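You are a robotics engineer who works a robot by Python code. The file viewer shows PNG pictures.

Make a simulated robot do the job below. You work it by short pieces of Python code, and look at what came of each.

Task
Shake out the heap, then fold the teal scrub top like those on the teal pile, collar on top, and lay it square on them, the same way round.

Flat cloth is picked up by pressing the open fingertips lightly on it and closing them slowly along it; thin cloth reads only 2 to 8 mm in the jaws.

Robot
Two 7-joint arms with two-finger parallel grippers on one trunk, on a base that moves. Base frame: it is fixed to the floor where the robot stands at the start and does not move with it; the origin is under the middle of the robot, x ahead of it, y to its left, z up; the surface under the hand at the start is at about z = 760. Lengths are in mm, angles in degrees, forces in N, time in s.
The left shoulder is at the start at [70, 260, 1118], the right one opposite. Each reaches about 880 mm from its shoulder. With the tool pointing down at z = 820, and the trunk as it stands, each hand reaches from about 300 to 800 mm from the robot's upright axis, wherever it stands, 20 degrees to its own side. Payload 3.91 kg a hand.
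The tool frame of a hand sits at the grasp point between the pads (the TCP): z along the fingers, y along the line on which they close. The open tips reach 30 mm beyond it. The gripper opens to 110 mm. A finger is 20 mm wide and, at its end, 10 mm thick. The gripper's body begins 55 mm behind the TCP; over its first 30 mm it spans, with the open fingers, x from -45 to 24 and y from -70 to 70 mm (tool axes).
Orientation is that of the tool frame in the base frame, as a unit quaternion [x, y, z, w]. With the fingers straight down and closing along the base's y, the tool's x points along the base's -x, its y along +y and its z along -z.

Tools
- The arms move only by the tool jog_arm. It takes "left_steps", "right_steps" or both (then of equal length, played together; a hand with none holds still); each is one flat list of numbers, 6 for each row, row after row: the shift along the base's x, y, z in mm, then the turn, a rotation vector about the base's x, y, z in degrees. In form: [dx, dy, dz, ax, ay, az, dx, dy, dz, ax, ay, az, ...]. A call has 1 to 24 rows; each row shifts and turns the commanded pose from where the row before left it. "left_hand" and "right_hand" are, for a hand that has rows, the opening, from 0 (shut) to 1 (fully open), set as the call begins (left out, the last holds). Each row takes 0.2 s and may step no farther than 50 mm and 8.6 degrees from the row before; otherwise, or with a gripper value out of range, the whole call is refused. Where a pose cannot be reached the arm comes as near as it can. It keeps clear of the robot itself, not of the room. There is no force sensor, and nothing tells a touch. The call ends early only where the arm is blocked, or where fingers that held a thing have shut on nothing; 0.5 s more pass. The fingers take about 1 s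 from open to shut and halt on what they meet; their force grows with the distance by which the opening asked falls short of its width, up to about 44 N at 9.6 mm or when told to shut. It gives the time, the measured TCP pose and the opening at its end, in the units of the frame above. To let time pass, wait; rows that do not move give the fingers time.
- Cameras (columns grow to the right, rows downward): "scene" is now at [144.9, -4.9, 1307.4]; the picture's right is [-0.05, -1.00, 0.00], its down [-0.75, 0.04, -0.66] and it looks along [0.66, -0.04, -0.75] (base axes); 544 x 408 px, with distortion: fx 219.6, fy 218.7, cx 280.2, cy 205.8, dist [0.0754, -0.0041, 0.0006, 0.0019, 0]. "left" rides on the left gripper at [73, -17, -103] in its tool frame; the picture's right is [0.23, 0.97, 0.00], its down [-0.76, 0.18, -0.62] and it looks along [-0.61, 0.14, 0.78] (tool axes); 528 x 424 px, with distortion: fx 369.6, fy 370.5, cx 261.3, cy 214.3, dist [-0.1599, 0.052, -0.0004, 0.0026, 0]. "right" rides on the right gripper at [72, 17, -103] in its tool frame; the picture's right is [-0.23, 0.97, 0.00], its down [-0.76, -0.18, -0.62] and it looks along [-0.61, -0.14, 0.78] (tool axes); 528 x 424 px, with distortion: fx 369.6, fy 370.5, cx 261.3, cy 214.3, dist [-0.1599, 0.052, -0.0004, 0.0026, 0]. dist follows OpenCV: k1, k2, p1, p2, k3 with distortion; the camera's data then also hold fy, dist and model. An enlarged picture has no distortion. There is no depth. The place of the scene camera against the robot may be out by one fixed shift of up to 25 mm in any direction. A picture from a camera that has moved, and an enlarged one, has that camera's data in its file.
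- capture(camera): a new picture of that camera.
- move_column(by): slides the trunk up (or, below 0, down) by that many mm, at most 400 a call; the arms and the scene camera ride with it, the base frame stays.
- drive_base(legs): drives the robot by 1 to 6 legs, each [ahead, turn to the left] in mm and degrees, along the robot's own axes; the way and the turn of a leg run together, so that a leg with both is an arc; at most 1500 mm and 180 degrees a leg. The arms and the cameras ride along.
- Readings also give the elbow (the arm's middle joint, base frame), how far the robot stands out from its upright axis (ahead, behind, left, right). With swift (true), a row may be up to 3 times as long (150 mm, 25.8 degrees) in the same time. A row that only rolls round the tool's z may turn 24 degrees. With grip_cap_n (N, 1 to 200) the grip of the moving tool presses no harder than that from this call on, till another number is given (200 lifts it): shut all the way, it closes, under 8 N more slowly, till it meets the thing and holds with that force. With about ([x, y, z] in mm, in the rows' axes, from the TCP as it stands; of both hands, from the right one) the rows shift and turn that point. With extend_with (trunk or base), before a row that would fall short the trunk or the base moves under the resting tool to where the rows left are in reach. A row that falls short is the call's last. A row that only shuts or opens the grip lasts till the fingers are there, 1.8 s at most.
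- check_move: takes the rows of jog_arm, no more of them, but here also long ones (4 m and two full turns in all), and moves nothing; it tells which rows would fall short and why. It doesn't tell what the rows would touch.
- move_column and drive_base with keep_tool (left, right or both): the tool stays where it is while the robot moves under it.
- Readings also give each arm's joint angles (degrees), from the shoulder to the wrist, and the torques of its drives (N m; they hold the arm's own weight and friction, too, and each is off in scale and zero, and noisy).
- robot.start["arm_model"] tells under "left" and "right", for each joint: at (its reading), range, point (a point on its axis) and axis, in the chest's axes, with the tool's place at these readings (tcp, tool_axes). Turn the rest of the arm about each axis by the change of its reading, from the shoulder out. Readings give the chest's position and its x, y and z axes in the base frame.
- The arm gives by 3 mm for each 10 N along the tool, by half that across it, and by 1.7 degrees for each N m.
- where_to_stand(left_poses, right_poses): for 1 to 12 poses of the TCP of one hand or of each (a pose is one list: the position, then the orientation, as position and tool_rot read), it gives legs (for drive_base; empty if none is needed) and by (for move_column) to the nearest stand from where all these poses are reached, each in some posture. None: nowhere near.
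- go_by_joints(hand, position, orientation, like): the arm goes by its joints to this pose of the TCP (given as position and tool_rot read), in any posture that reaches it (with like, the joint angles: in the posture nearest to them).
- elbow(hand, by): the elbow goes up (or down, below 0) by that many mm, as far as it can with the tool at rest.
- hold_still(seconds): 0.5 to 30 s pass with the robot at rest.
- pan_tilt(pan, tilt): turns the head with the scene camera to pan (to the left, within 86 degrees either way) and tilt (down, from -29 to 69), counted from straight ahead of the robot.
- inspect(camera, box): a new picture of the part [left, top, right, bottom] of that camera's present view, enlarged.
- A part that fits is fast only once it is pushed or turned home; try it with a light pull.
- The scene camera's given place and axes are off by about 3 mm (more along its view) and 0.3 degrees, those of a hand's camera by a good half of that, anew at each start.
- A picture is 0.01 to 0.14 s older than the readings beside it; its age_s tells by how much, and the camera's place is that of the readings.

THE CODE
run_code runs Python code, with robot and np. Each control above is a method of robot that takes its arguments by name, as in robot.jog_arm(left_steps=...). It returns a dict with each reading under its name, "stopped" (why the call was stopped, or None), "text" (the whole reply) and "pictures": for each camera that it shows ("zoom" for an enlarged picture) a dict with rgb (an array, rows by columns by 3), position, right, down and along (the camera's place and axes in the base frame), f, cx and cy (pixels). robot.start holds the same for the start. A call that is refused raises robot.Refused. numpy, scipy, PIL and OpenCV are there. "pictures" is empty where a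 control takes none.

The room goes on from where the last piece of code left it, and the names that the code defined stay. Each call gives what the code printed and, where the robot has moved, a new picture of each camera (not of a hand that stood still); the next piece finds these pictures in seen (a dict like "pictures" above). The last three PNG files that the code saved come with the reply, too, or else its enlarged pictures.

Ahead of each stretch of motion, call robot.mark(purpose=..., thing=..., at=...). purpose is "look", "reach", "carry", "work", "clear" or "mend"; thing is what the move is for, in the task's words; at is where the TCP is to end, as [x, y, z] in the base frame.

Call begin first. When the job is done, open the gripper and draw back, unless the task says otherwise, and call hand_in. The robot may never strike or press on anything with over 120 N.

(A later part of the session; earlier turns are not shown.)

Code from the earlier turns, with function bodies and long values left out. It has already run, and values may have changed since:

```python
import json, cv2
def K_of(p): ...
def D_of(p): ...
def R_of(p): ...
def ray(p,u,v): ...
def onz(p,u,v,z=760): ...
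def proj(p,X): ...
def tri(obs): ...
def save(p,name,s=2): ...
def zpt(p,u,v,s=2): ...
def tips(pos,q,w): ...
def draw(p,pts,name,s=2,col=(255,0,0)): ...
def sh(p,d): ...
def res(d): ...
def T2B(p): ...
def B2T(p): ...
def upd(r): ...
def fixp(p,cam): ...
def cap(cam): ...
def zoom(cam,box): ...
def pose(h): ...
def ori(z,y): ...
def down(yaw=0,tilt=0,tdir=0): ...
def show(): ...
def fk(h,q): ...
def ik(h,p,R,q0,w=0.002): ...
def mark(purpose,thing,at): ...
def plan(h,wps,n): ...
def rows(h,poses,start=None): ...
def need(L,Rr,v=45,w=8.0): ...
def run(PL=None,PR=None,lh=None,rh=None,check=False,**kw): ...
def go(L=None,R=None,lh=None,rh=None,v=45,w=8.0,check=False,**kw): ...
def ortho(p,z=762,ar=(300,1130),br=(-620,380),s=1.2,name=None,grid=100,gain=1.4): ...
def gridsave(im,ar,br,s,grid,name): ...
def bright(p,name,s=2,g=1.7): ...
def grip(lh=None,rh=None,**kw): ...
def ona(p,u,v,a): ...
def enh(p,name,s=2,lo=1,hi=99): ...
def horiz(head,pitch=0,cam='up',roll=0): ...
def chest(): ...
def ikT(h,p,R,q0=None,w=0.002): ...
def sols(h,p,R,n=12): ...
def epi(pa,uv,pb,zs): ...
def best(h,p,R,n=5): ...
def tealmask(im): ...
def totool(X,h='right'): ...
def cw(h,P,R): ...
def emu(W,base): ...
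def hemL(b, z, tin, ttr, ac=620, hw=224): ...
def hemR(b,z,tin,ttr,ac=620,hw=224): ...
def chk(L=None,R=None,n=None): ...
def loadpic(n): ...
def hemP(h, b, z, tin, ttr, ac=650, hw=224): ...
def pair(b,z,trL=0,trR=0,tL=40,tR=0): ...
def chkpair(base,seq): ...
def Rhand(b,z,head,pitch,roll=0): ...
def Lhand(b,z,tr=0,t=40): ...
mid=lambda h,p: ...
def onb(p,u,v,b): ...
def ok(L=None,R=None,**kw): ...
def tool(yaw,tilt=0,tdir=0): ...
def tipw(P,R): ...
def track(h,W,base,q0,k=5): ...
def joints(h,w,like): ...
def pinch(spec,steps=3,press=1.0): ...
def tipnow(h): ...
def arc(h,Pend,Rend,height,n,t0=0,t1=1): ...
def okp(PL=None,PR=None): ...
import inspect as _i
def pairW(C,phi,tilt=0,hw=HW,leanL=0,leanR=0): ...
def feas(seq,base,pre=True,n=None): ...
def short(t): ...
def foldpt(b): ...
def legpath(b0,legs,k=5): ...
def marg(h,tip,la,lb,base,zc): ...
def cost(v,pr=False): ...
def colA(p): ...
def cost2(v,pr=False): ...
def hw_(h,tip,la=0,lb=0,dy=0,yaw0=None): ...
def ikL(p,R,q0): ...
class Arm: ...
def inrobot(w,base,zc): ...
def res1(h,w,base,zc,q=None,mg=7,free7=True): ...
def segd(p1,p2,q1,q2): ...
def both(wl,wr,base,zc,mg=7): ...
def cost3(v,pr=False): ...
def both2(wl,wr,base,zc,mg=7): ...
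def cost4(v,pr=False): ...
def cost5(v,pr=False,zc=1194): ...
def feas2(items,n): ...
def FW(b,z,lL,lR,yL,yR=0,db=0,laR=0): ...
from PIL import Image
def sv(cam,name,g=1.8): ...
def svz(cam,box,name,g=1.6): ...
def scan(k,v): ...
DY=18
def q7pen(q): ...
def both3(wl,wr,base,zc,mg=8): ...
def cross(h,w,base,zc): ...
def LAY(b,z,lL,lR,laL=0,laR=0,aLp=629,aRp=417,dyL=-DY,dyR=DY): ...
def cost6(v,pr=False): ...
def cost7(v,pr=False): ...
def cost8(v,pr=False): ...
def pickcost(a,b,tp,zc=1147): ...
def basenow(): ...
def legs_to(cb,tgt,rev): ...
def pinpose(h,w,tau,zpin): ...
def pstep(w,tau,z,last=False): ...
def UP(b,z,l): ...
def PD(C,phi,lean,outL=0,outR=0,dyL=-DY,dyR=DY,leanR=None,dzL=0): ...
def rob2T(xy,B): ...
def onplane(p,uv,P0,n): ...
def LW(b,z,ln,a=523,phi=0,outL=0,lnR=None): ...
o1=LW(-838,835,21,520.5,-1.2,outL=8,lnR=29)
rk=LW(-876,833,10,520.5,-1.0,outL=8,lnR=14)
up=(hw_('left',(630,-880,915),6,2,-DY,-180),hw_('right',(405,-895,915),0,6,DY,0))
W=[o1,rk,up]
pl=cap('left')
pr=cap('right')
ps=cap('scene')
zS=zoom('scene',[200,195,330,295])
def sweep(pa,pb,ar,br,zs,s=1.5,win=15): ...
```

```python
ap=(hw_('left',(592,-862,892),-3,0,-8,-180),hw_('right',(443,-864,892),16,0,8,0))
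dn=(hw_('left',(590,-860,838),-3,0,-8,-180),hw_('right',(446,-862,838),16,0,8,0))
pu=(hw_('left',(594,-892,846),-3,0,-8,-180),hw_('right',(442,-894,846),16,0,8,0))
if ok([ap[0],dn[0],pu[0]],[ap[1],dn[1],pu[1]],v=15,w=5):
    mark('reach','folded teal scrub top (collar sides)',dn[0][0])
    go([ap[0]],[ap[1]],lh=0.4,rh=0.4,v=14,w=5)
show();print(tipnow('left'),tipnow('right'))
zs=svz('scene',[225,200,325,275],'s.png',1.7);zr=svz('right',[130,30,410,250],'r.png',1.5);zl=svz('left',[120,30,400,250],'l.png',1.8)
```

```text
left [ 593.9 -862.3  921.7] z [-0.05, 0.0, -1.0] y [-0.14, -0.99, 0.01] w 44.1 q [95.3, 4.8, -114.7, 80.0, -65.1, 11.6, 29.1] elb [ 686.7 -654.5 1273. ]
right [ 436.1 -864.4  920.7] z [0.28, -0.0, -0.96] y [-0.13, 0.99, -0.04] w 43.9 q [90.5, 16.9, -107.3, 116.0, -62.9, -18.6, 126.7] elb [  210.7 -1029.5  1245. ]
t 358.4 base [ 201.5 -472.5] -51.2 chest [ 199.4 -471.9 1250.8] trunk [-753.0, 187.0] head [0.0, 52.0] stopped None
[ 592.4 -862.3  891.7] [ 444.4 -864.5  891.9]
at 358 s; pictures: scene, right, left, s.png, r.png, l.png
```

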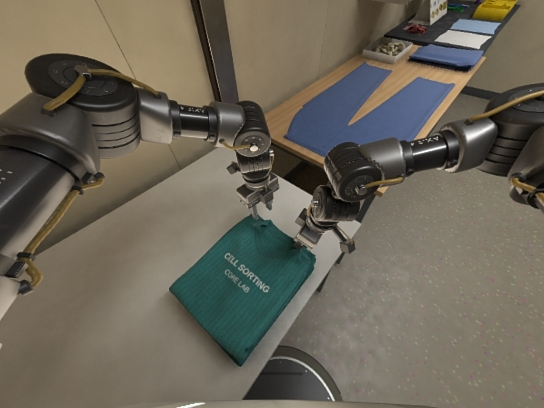

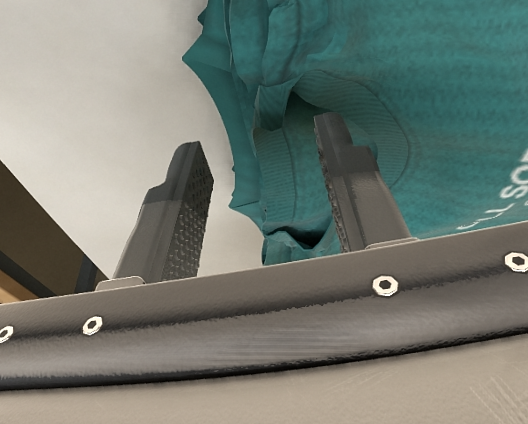

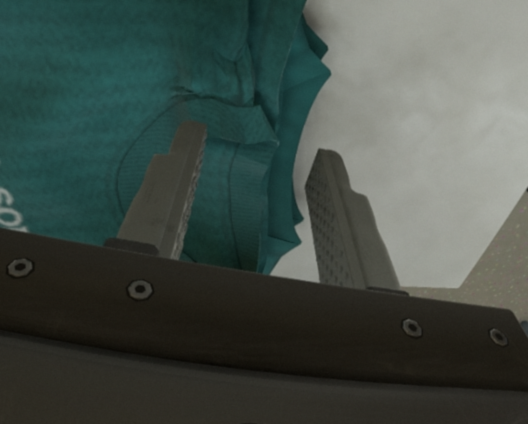

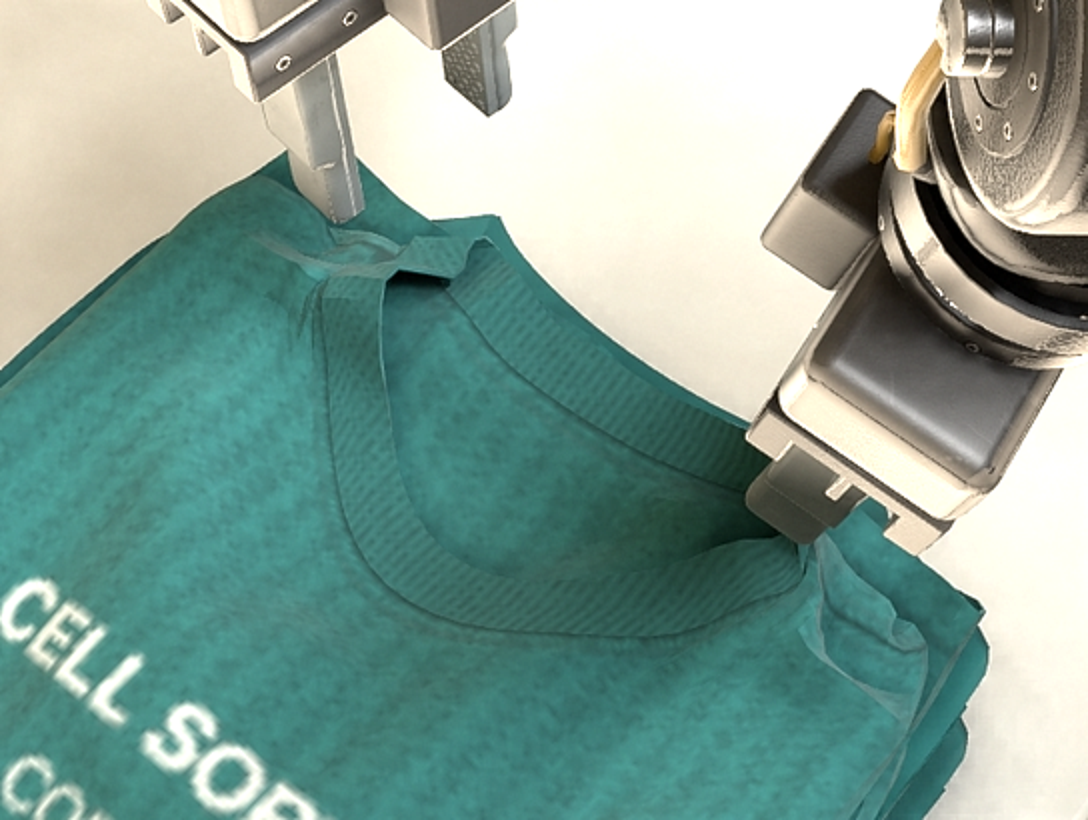

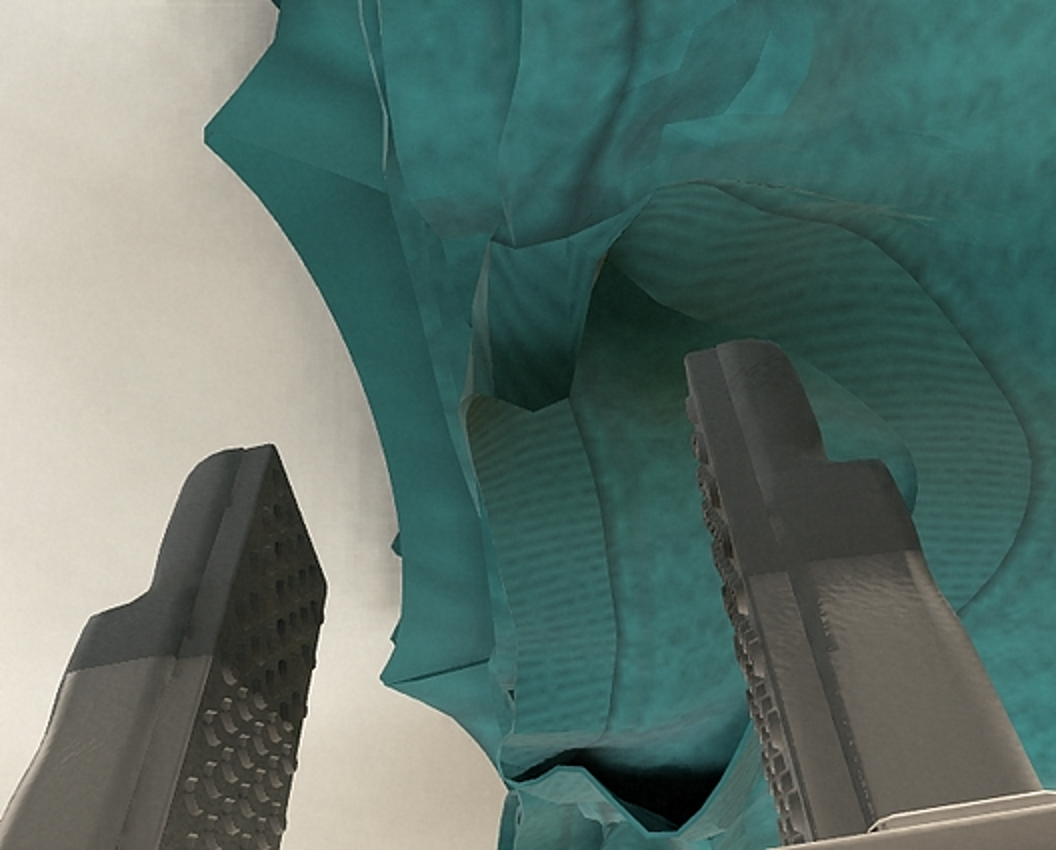

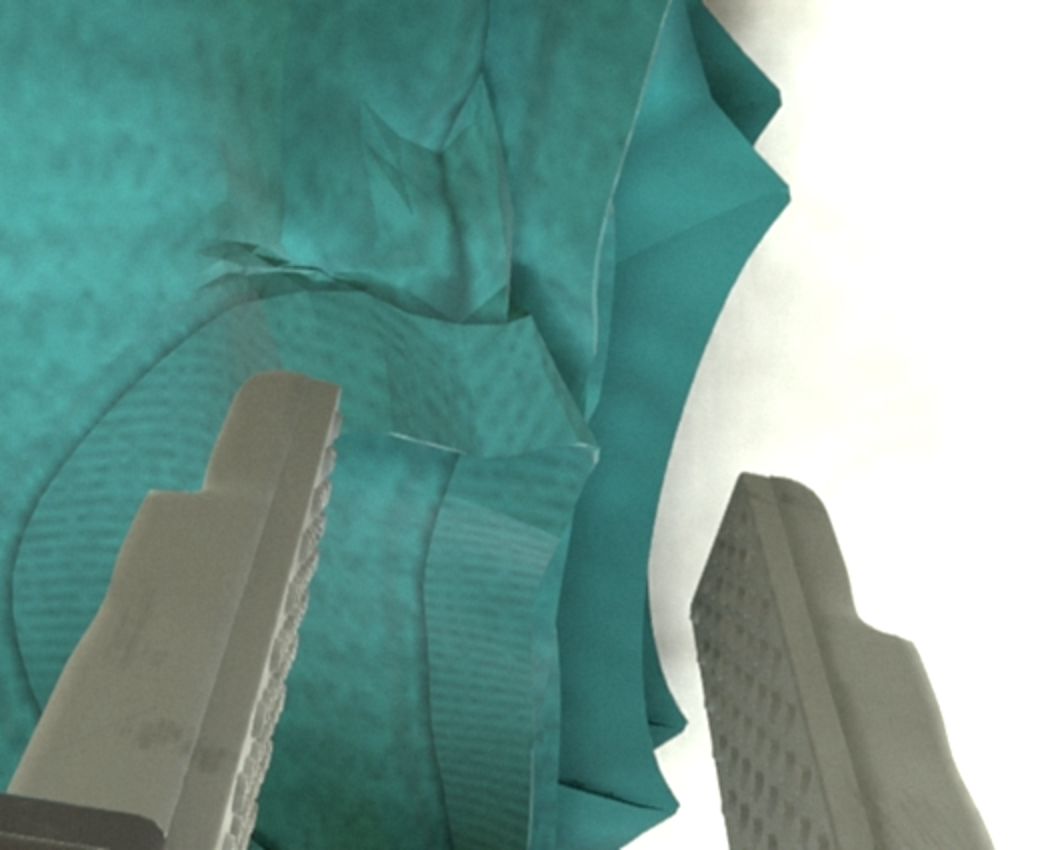

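```python
def T(*obs):
    o=[(p,u,v) for p,(u,v) in obs]
    try: r=tri(o)
    except Exception as e: r=tri([(p,(u,v)) for p,u,v in o])
    return r
h=lambda u,v:(u/2,v/2)
print('far front peak',T((zs,h(385,278)),(zl,h(390,434))))
print('far dip',T((zs,h(455,280)),(zl,h(465,457)),(zr,h(580,768))))
print('far apex',T((zs,h(480,238)),(zl,h(595,447)),(zr,h(510,788))))
print('far base',T((zs,h(420,236)),(zl,h(530,317))))
print('far seam blob',T((zs,h(333,228)),(zl,h(482,72))))
print('pile collar tip far',T((zs,h(497,215)),(zl,h(790,195)),(zr,h(383,683))))
im=np.clip(zS['rgb'].astype(float)*1.8,0,255).astype(np.uint8)[150:310,340:500]
Image.fromarray(im).resize((960,960),Image.BICUBIC).save('z1.png')
for nm,uv in(('apex',(468,400)),('top edge',(535,410)),('top edge2',(572,398)),('base',(515,247)),('base2',(492,236)),('front base',(650,195))):
    print(nm,[onz(zr,uv[0]/2,uv[1]/2,z_).round() for z_ in(845,860)])
```

```text
far front peak (array([ 581.3, -842. ,  859.9]), [1.552444197224466, 1.552444197224678])
far dip (array([ 571.1, -856.1,  850.1]), [1.4245139743000304, 2.525286699650744, 1.348082192268443])
far apex (array([ 575. , -872.8,  850.9]), [1.1089088043063708, 0.6596715329615367, 0.8592869529425331])
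far base (array([ 591.6, -863.1,  845.1]), [1.637304112694866, 1.6373041126950303])
far seam blob (array([ 620.1, -854.1,  833.7]), [1.4964935875887335, 1.4964935875888896])
pile collar tip far (array([ 597.8, -904.7,  804.2]), [0.9711264537525987, 1.1747265100697353, 0.3019592516919711])
apex [array([ 473., -871.,  845.]), array([ 460., -869.,  860.])]
top edge [array([ 476., -861.,  845.]), array([ 463., -860.,  860.])]
top edge2 [array([ 474., -855.,  845.]), array([ 461., -855.,  860.])]
base [array([ 447., -861.,  845.]), array([ 436., -861.,  860.])]
base2 [array([ 445., -864.,  845.]), array([ 434., -864.,  860.])]
front base [array([ 441., -843.,  845.]), array([ 431., -844.,  860.])]
at 358 s; pictures: z1.png
```

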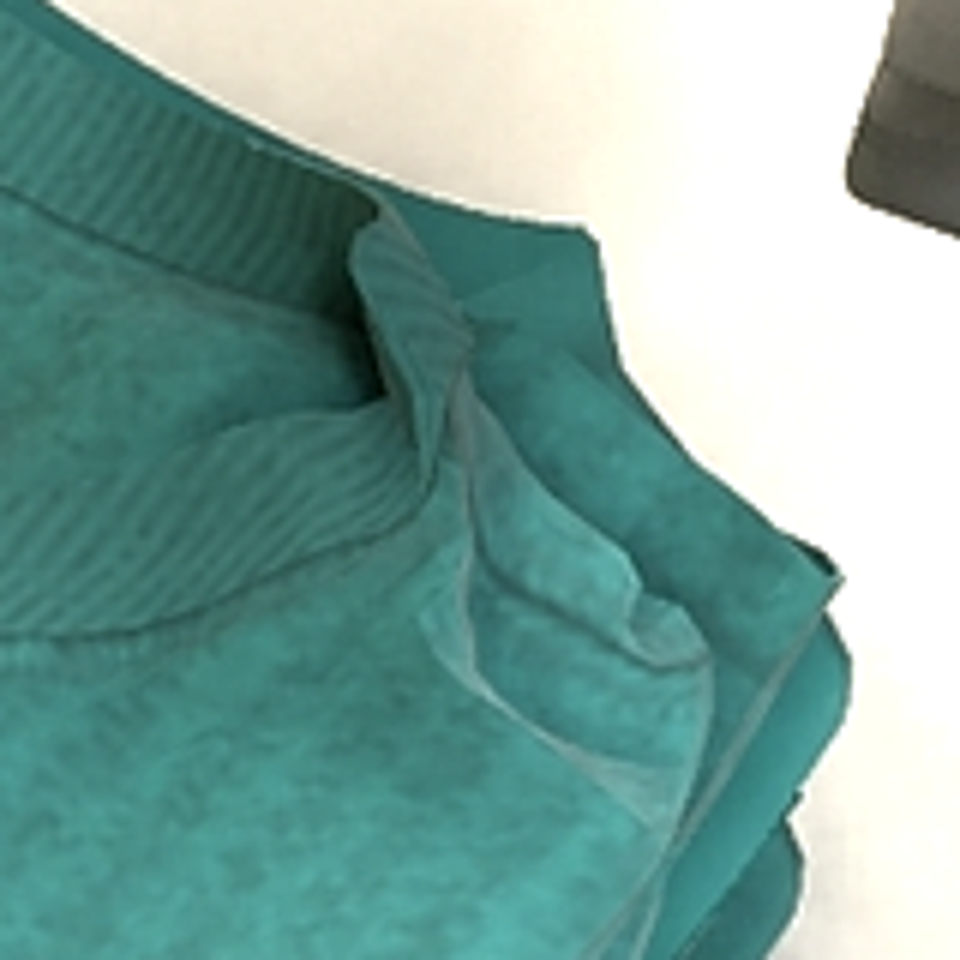

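```python
g=lambda u,v:(340+u/6,150+v/6)
print('near apex',T((zS,g(383,212)),(zr,h(468,398))))
print('near top edge',T((zS,g(350,262)),(zr,h(572,398))))
print('near base',T((zS,g(472,335)),(zr,h(492,238))))
print('near front base',T((zS,g(428,488)),(zr,h(650,195))))
Z,c=sweep(zl,zs,(520,660),(-890,-790),np.arange(812,866,1.),3,25) if False else (None,None)
for nm,pa,pb,ar in(('far',zl,zs,(540,650)),('near',zr,zS,(410,520))):
    br=(-900,-790);Z,c=sweep(pa,pb,ar,br,np.arange(808,866,1.),3,31);print(nm,'   ',' '.join('%3d'%-b for b in range(-800,-896,-8)))
    for a in range(ar[1]-8,ar[0],-10):
        print('   ',a,' '.join(('%3.0f'%Z[int((ar[1]-a)*3),int((br[1]-b)*3)] if c[int((ar[1]-a)*3),int((br[1]-b)*3)]>.55 else '  .') for b in range(-800,-896,-8)))
```

```text
near apex (array([ 459.1, -868.7,  859.5]), [0.9337261216841894, 0.9337261216841927])
near top edge (array([ 454.9, -855.5,  867.5]), [0.5337015658643087, 0.533701565864289])
near base (array([ 442.2, -864.7,  850.3]), [0.9238793026057822, 0.9238793026055868])
near front base (array([ 434.1, -843.9,  854.8]), [0.04576669461370169, 0.045766694613623156])
far     800 808 816 824 832 840 848 856 864 872 880 888
    642   .   .   .   .   .   .   .   .   .   .   .   .
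    632   .   .   .   .   . 817   .   .   .   .   .   .
    622   .   .   .   .   .   .   .   .   .   .   .   .
    612 826 855   .   .   .   .   .   .   .   .   .   .
    602   .   .   .   .   .   .   .   .   .   .   .   .
    592   . 840   .   .   .   .   .   . 828   .   .   .
    582   .   .   .   .   .   .   .   . 849   .   . 813
    572 832 833   .   .   .   .   .   .   .   . 831 821
    562 828   .   .   .   .   . 854   .   .   . 826 816
    552 811   .   .   .   .   .   .   .   .   . 822 813
    542 811   .   .   .   . 846   .   .   .   . 820 811
near     800 808 816 824 832 840 848 856 864 872 880 888
    512   .   .   .   .   . 836 838 842 838 839   .   .
    502   .   .   .   .   .   . 839 846   .   .   .   .
    492   .   .   .   .   .   . 839   .   .   .   . 808
    482 841   .   .   .   .   .   .   . 851   .   . 809
    472   . 842   .   .   .   .   .   . 856 857   . 814
    462   .   .   .   .   . 841   .   .   .   .   . 819
    452   .   .   .   .   .   . 858   .   .   .   . 826
    442   .   .   .   .   .   .   .   .   .   .   .   .
    432   .   .   .   .   .   .   . 839 839   .   .   .
    422   .   .   .   .   .   .   .   .   .   .   .   .
    412   .   .   .   .   .   .   .   .   .   .   .   .
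at 358 s; pictures: none, as the robot has not moved
```

```python
dn=(hw_('left',(586,-863,835),-3,0,-8,-180),hw_('right',(446,-861,841),14,0,8,0))
if ok([dn[0]],[dn[1]],v=12,w=4):
    mark('reach','folded teal scrub top (collar sides)',dn[0][0])
    go([dn[0]],[dn[1]],v=12,w=4)
    grip(lh=0,rh=0)
show();print(tipnow('left'),tipnow('right'))
ps=zoom('scene',[130,200,390,395]);ortho(ps,835,(340,720),(-950,-500),2.4,'o1.png',20,1.5);B4=ps
zr=svz('right',[130,30,410,250],'r.png',1.5);zl=svz('left',[120,30,400,250],'l.png',1.8)
```

```text
left [ 586.9 -863.1  865.6] z [-0.05, 0.0, -1.0] y [-0.14, -0.99, 0.01] w 2.7 q [89.2, 2.8, -116.9, 75.3, -62.0, 8.2, 27.1] elb [ 677.1 -663.3 1232. ]
right [ 437.9 -860.7  870.2] z [0.24, -0.0, -0.97] y [-0.14, 0.99, -0.04] w 2.1 q [84.7, 14.9, -109.6, 110.1, -61.2, -21.3, 121.8] elb [  221.2 -1021.1  1206. ]
t 361.1 base [ 201.5 -472.5] -51.2 chest [ 199.4 -471.7 1250.8] trunk [-761.0, 179.0] head [0.0, 52.0] stopped None
[ 585.4 -863.1  835.6] [ 445.1 -860.8  841.1]
at 361 s; pictures: scene, right, left, o1.png, r.png, l.png
```

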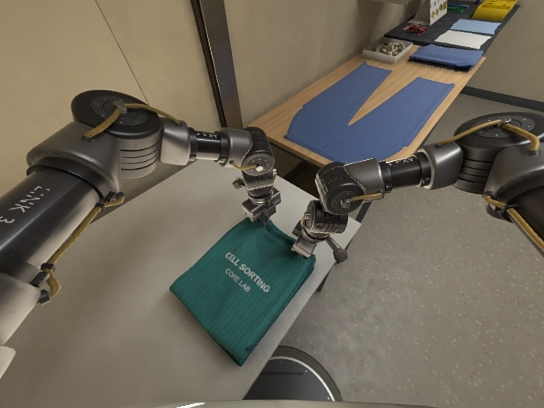

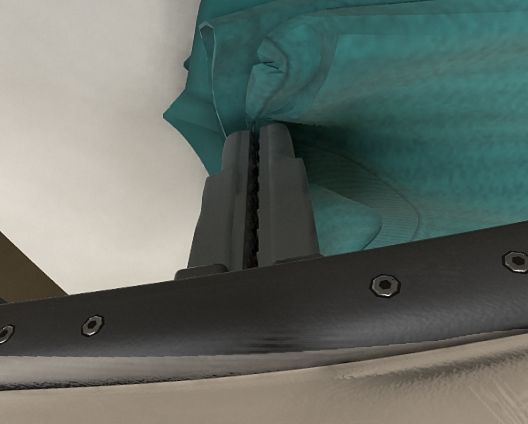

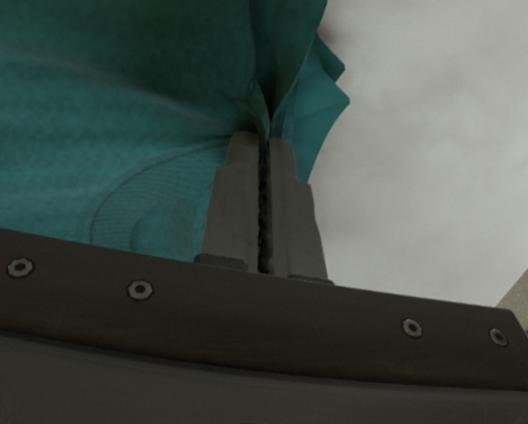

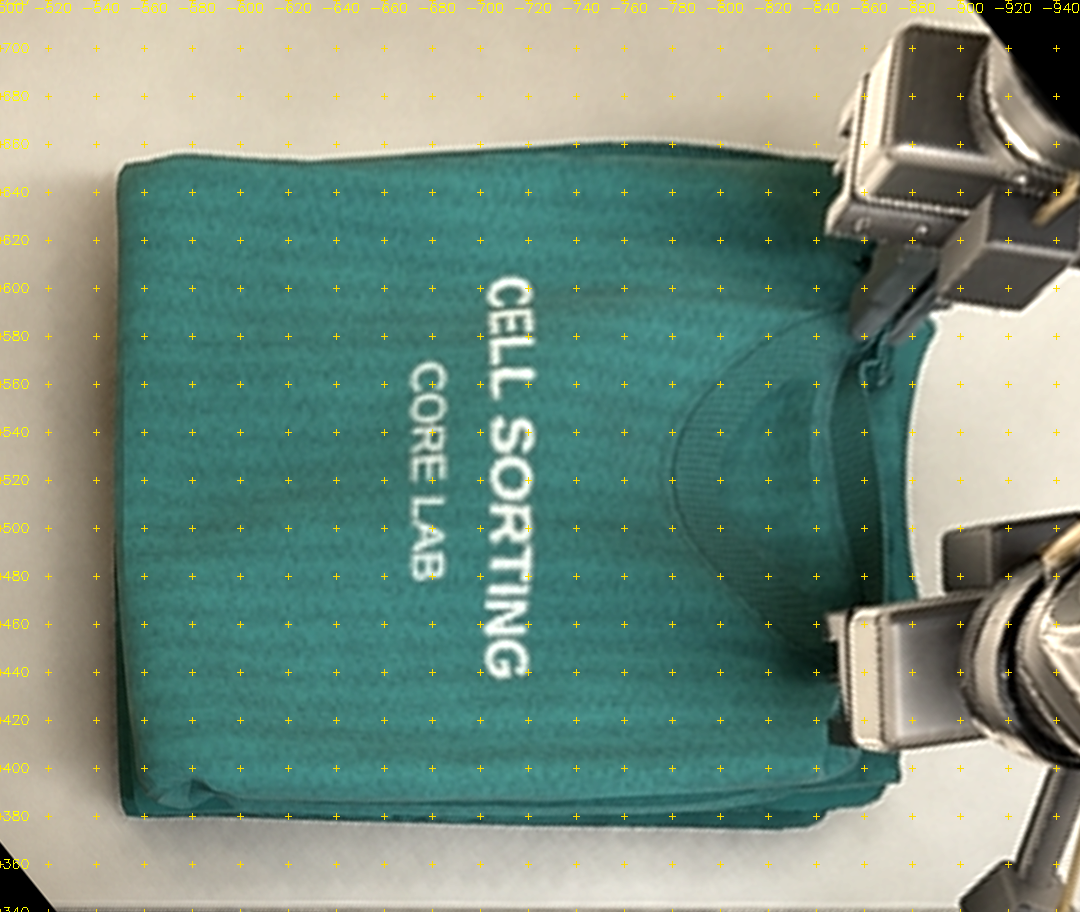

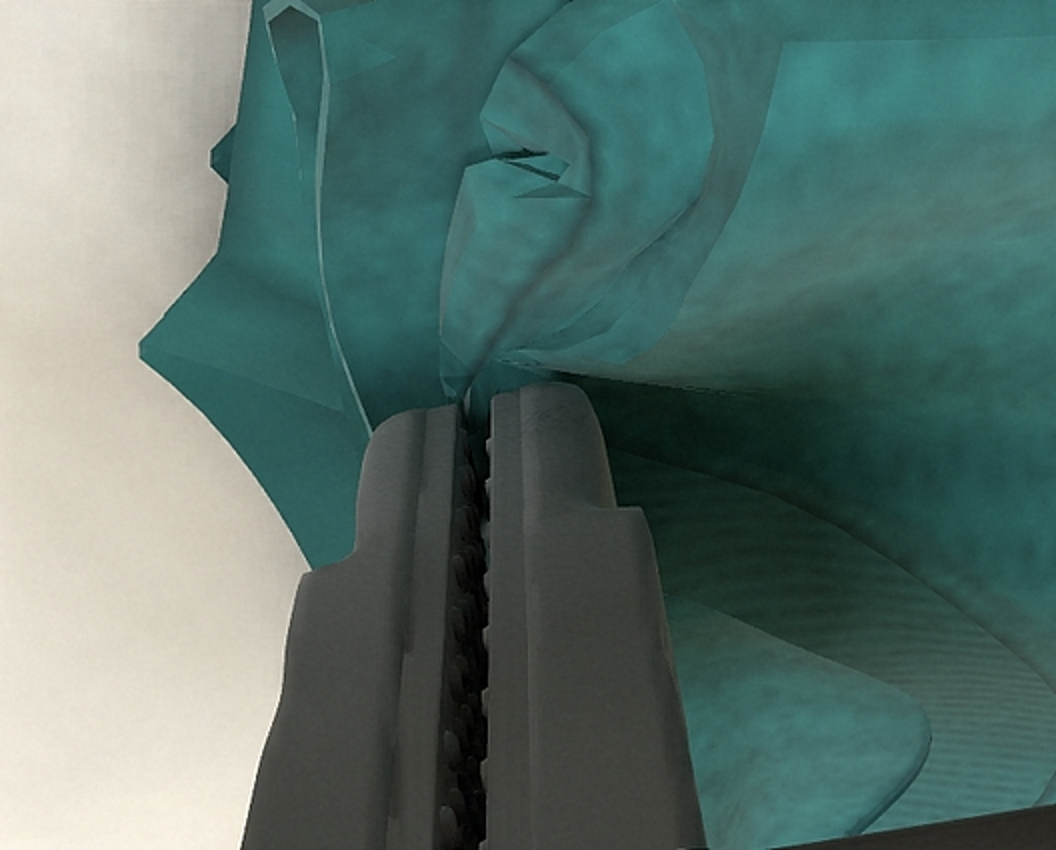

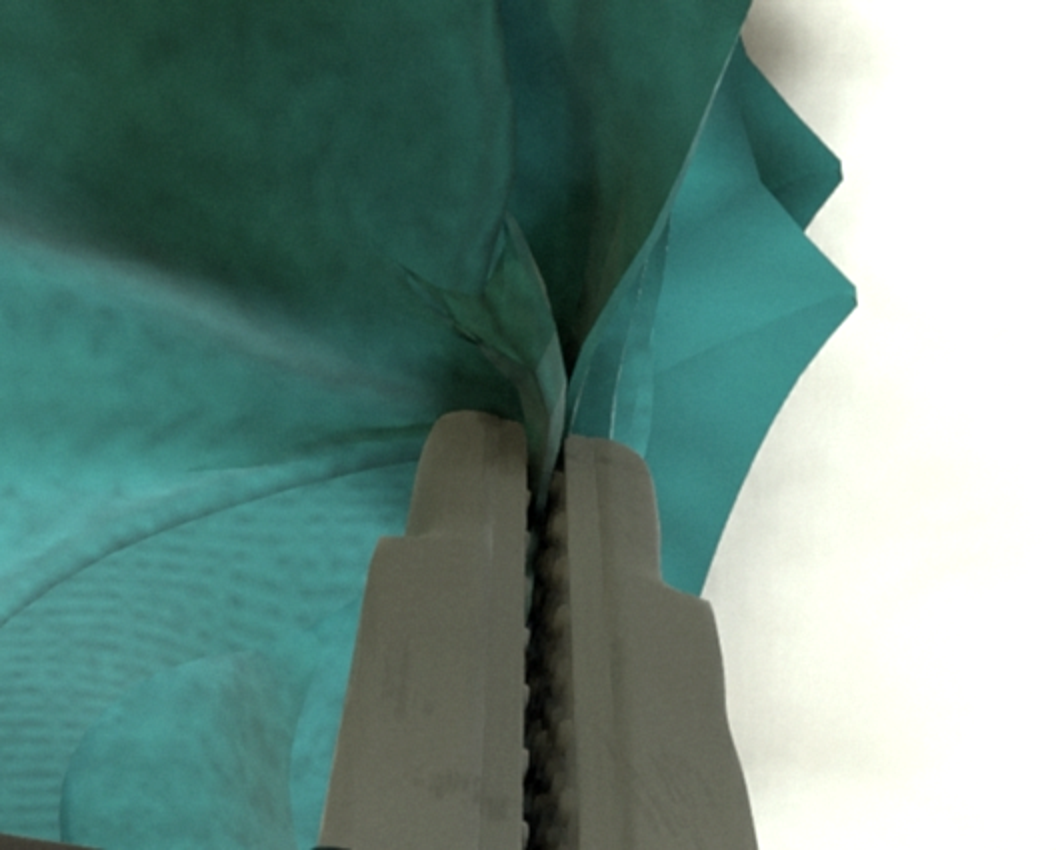

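```python
p1=(hw_('left',(587,-877,850),-3,0,-8,-180),hw_('right',(444,-875,855),14,0,8,0))
if ok([p1[0]],[p1[1]],v=8,w=4):
    mark('work','folded teal scrub top (draw the collar over the hem)',p1[0][0])
    go([p1[0]],[p1[1]],v=6,w=4)
show();print(tipnow('left'),tipnow('right'))
ps=zoom('scene',[130,200,390,395]);ortho(ps,835,(340,720),(-950,-500),2.4,'o1.png',20,1.5)
zr=svz('right',[130,0,410,220],'r.png',1.5);zl=svz('left',[120,0,400,220],'l.png',1.8)
```

```text
left [ 588.8 -876.6  879.9] z [-0.05, 0.0, -1.0] y [-0.14, -0.99, 0.01] w 2.7 q [90.5, 1.3, -116.6, 72.3, -63.0, 10.7, 25.8] elb [ 669.2 -668.4 1240. ]
right [ 437.9 -875.3  884.6] z [0.24, 0.01, -0.97] y [-0.13, 0.99, -0.03] w 2.1 q [86.3, 16.9, -108.4, 110.0, -61.5, -18.6, 120.6] elb [  210.2 -1028.2  1217. ]
t 362.3 base [ 201.5 -472.5] -51.2 chest [ 199.5 -471.8 1250.8] trunk [-753.0, 187.0] head [0.0, 52.0] stopped None
[ 587.3 -876.6  849.9] [ 445.2 -875.1  855.5]
at 363 s; pictures: scene, right, left, o1.png, r.png, l.png
```

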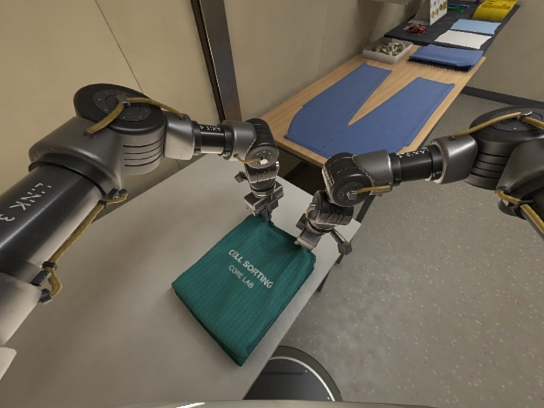

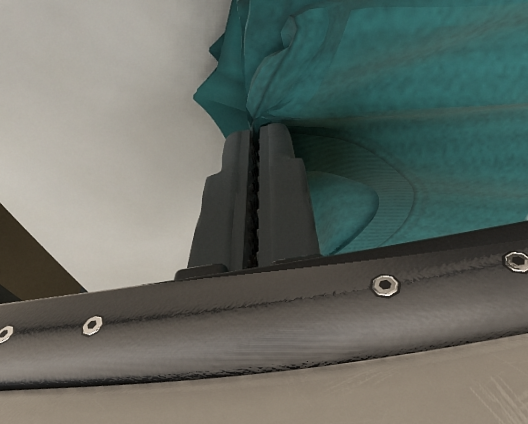

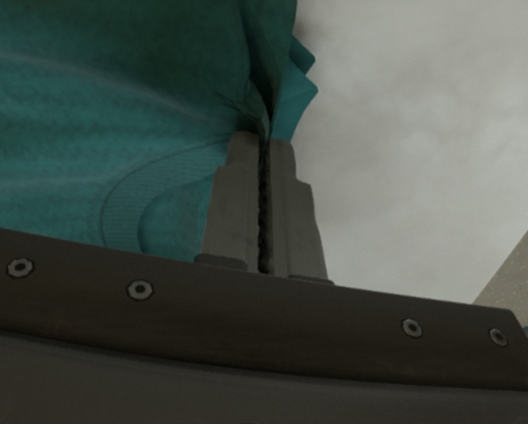

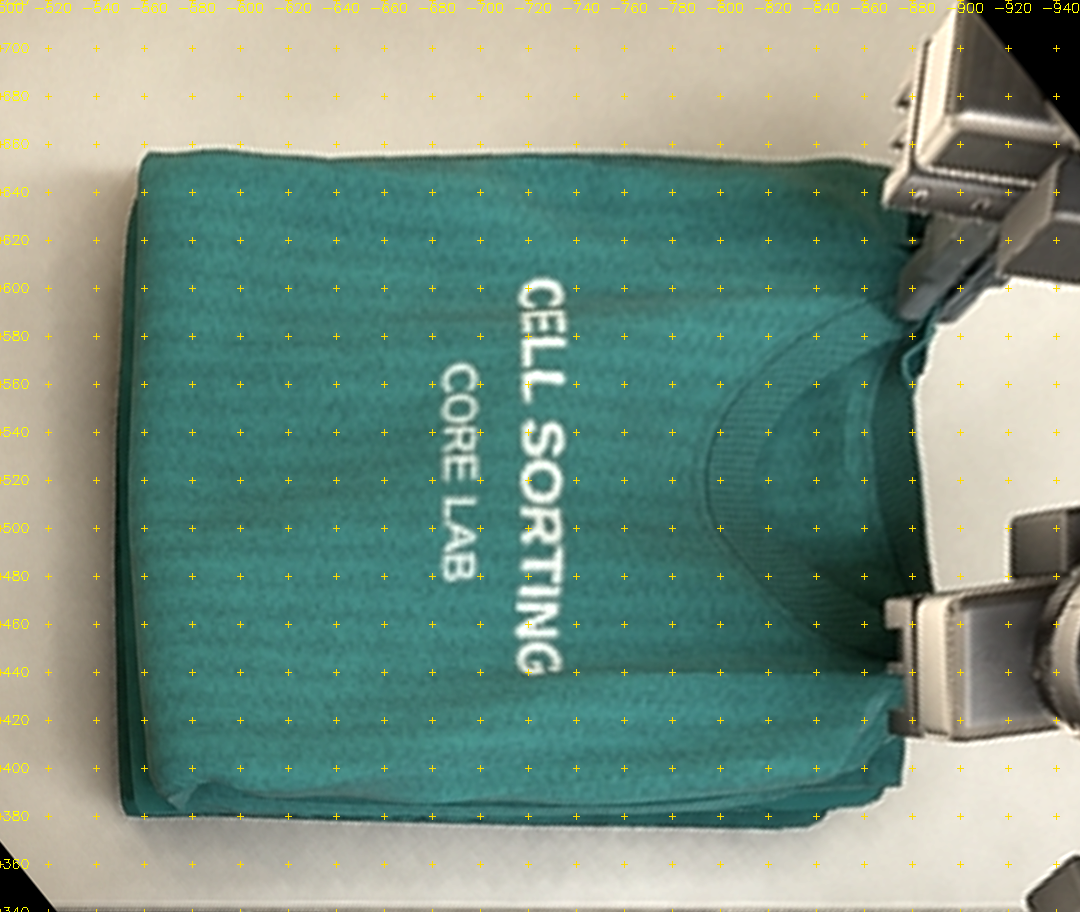

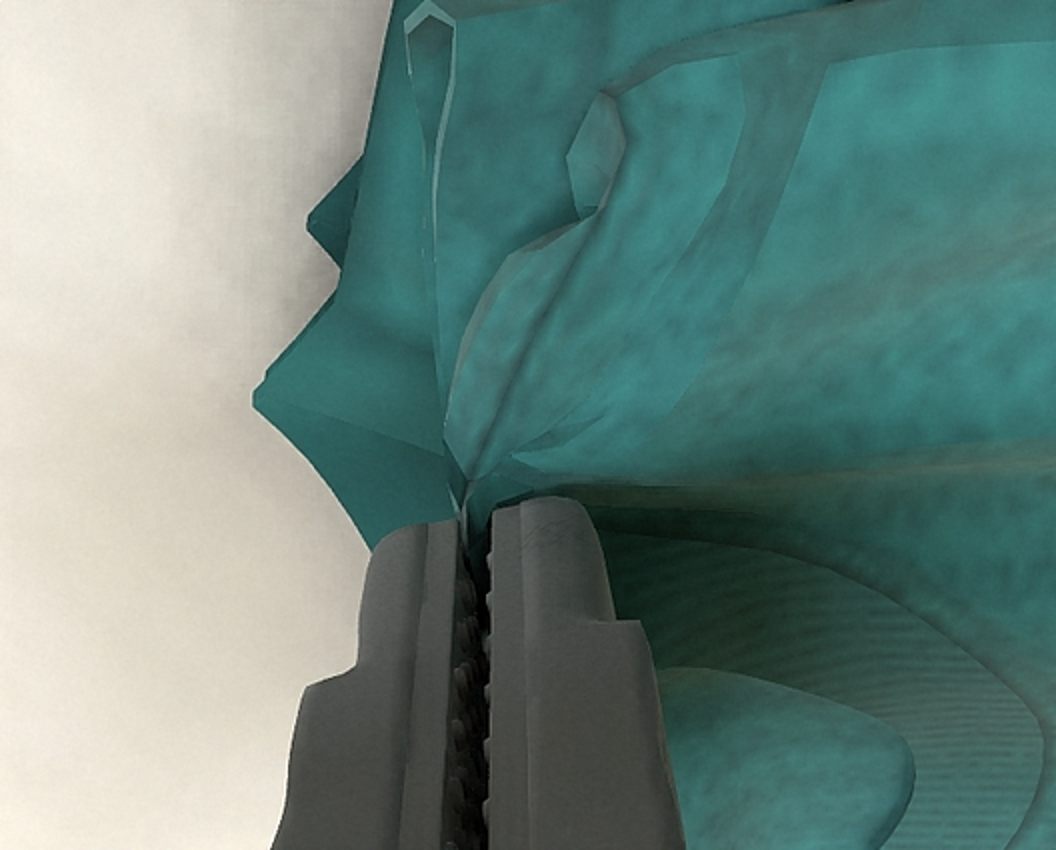

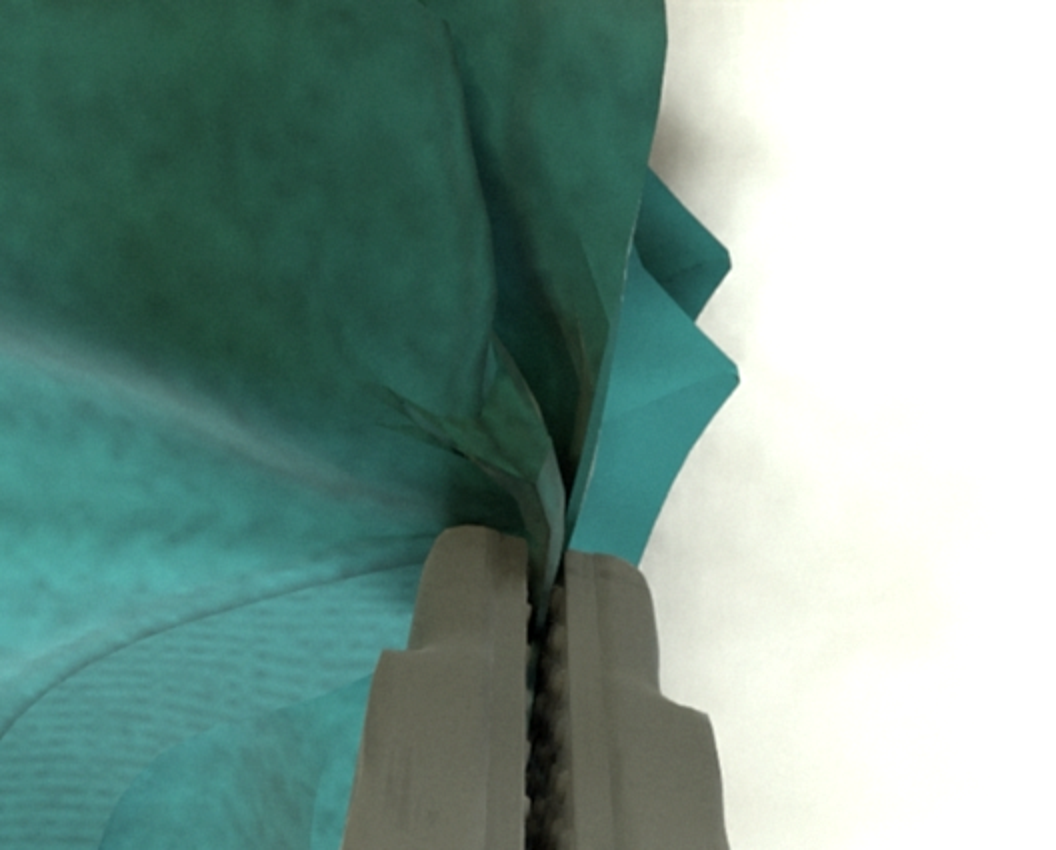

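```python
def PP(aL_,aR_,b,zL,zR): return (hw_('left',(aL_,b,zL),-3,0,-8,-180),hw_('right',(aR_,b+1,zR),14,0,8,0))
p2=PP(589,443,-888,836,841);o2=PP(589,443,-898,836,841);rk=PP(592,442,-912,838,842)
up=(hw_('left',(625,-890,920),4,0,-12,-180),hw_('right',(405,-915,920),4,0,14,0))
W=[p2,o2,rk,up]
if ok([w[0] for w in W],[w[1] for w in W],v=10,w=4):
    go([p2[0]],[p2[1]],v=6,w=4)
    mark('clear','folded teal scrub top',up[0][0])
    run(plan('left',[o2[0],o2[0]],[1,2]),plan('right',[o2[1],o2[1]],[1,2]),lh=0.2,rh=0.2)
    go([rk[0]],[rk[1]],v=8,w=4)
    go([up[0]],[up[1]],v=25,w=6)
show();print(tipnow('left'),tipnow('right'))
ps=zoom('scene',[130,200,390,395]);ortho(ps,832,(340,720),(-950,-500),2.4,'o1.png',20,1.5)
zs=svz('scene',[225,200,335,283],'s.png',1.7);zl=svz('left',[60,0,400,260],'l.png',1.8)
```

```text
left [ 622.1 -891.   948.9] z [0.06, 0.0, -1.0] y [-0.2, -0.98, -0.01] w 21.6 q [99.2, 0.3, -116.4, 71.5, -69.6, 13.9, 21.2] elb [ 661.7 -670.4 1289. ]
right [ 402.9 -915.1  949.9] z [0.07, 0.0, -1.0] y [-0.24, 0.97, -0.02] w 22.3 q [98.7, 19.1, -108.9, 111.7, -69.1, -0.7, 116.5] elb [  195.6 -1033.5  1287. ]
t 367.3 base [ 201.5 -472.5] -51.2 chest [ 199.5 -472.3 1241.6] trunk [-753.0, 187.0] head [0.0, 52.0] stopped None
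[ 624. -891.  919.] [ 405.  -915.1  920. ]
at 367 s; pictures: scene, right, left, o1.png, s.png, l.png
```

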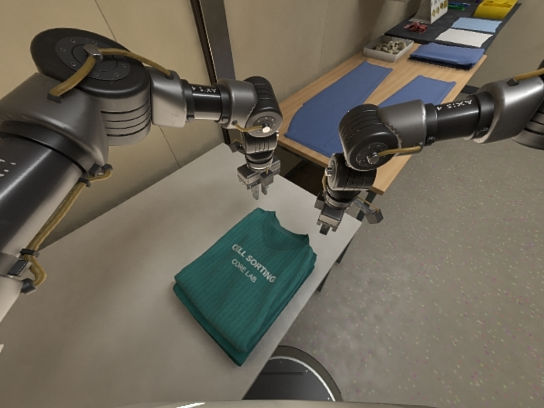

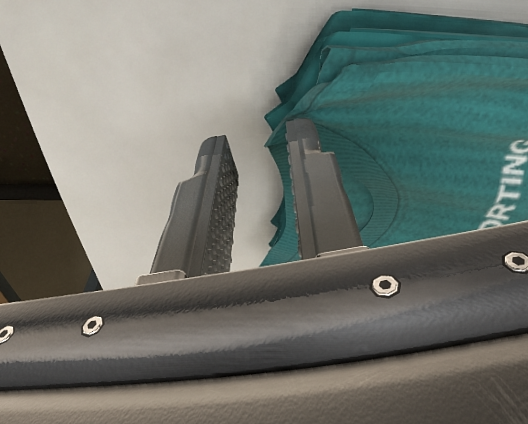

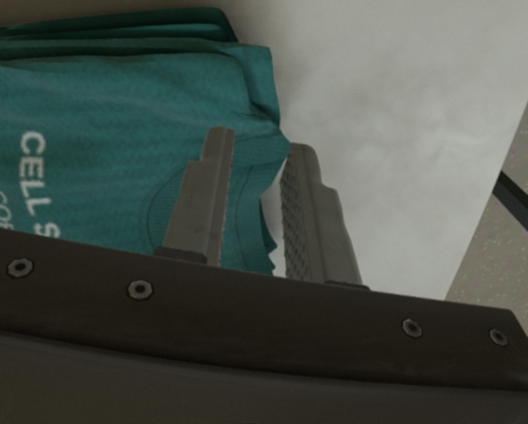

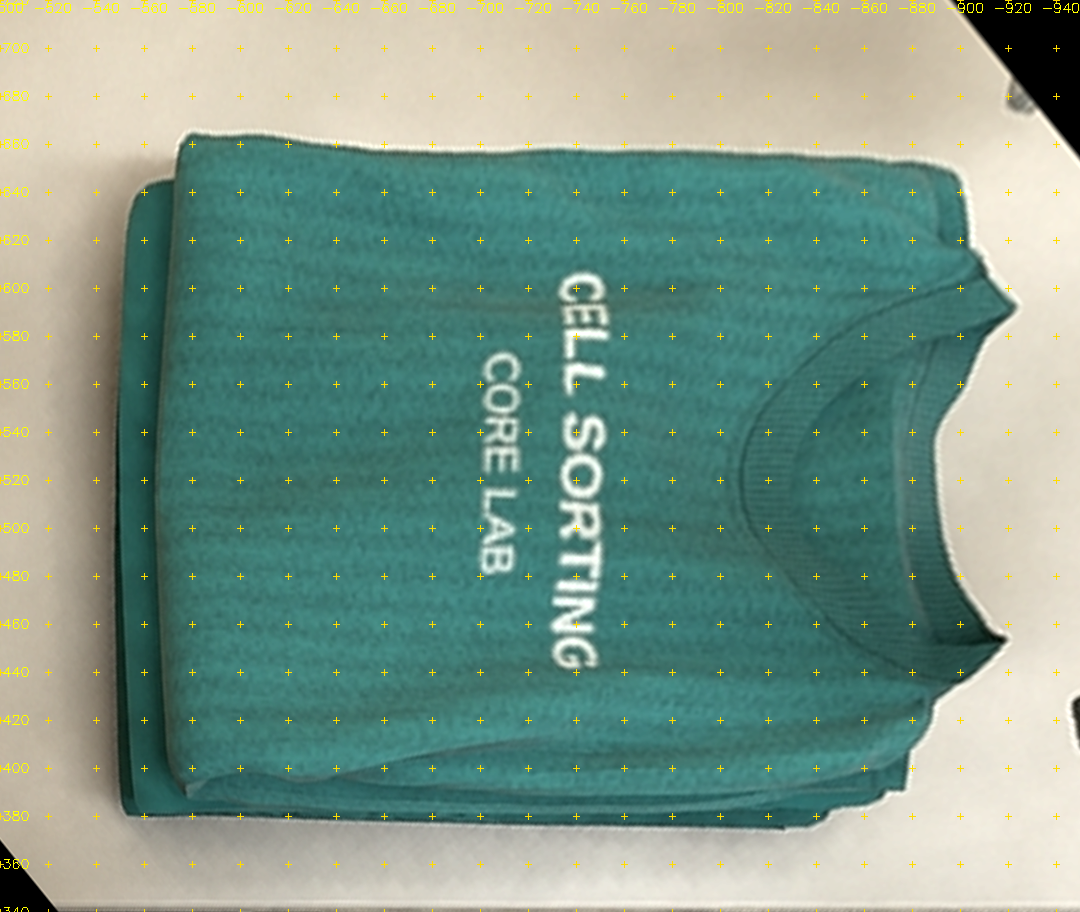

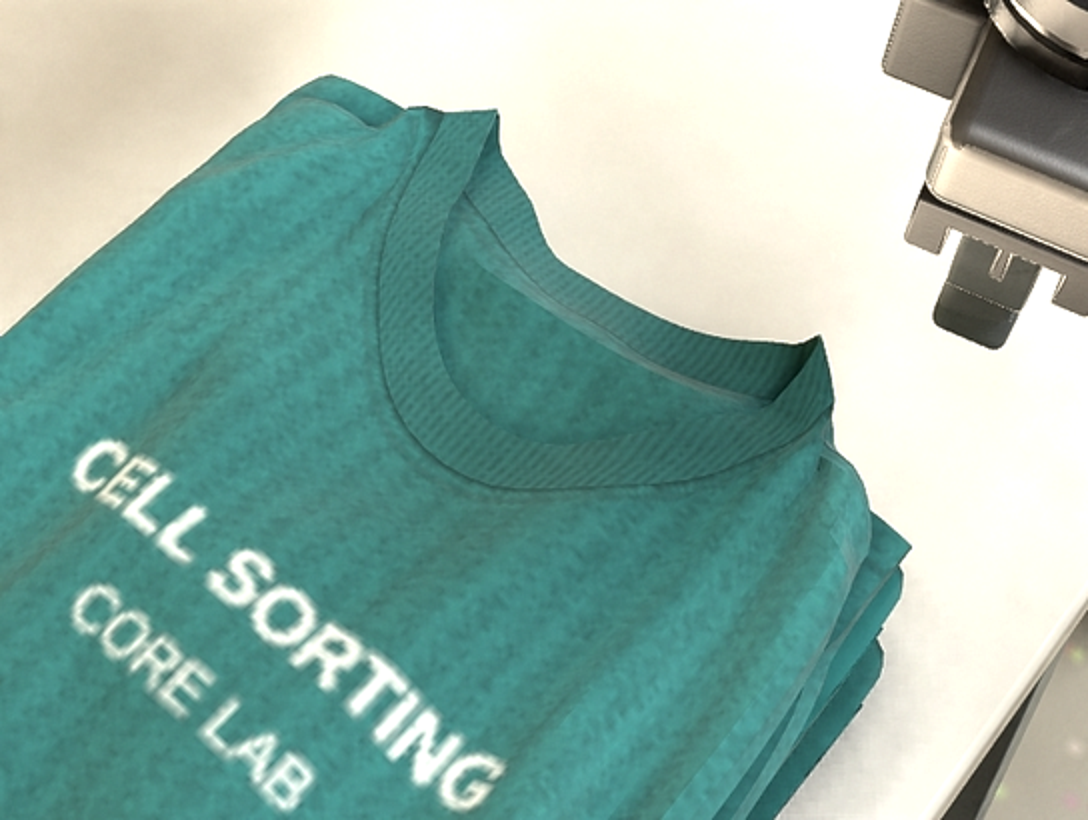

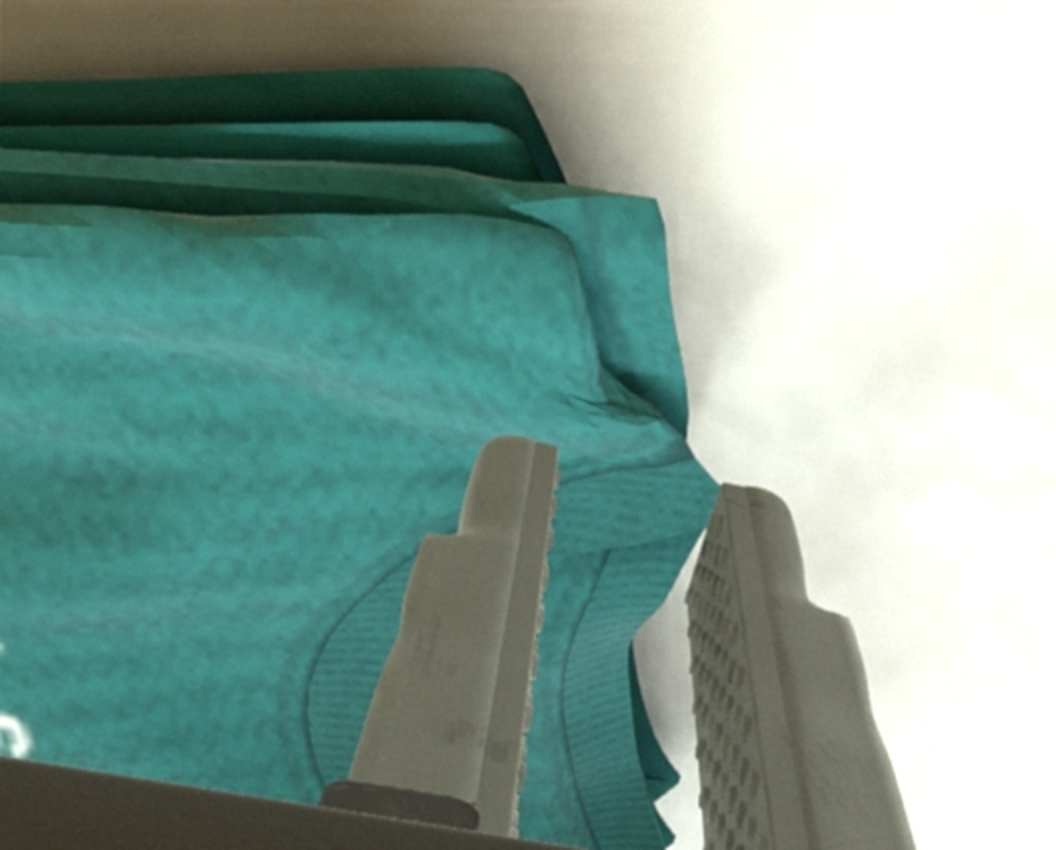

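```python
pl=cap('left');pr=cap('right');ps=cap('scene')
zF=svz('scene',[160,255,310,368],'s.png',1.7)
zA_=zoom('scene',[160,195,330,325])
ortho(pr,832,(340,720),(-950,-660),3,'o1.png',20,1.4)
ortho(pl,832,(340,720),(-950,-660),3,'o2.png',20,1.8)
im=np.hstack([np.array(Image.open(n).convert('RGB')) for n in('o1.png','o2.png')]);Image.fromarray(im).resize((1400,int(1400*im.shape[0]/im.shape[1]))).save('a.png')
zr=svz('right',[240,0,528,230],'r.png',1.4)
```

```text
at 367 s; pictures: o2.png, a.png, r.png
```

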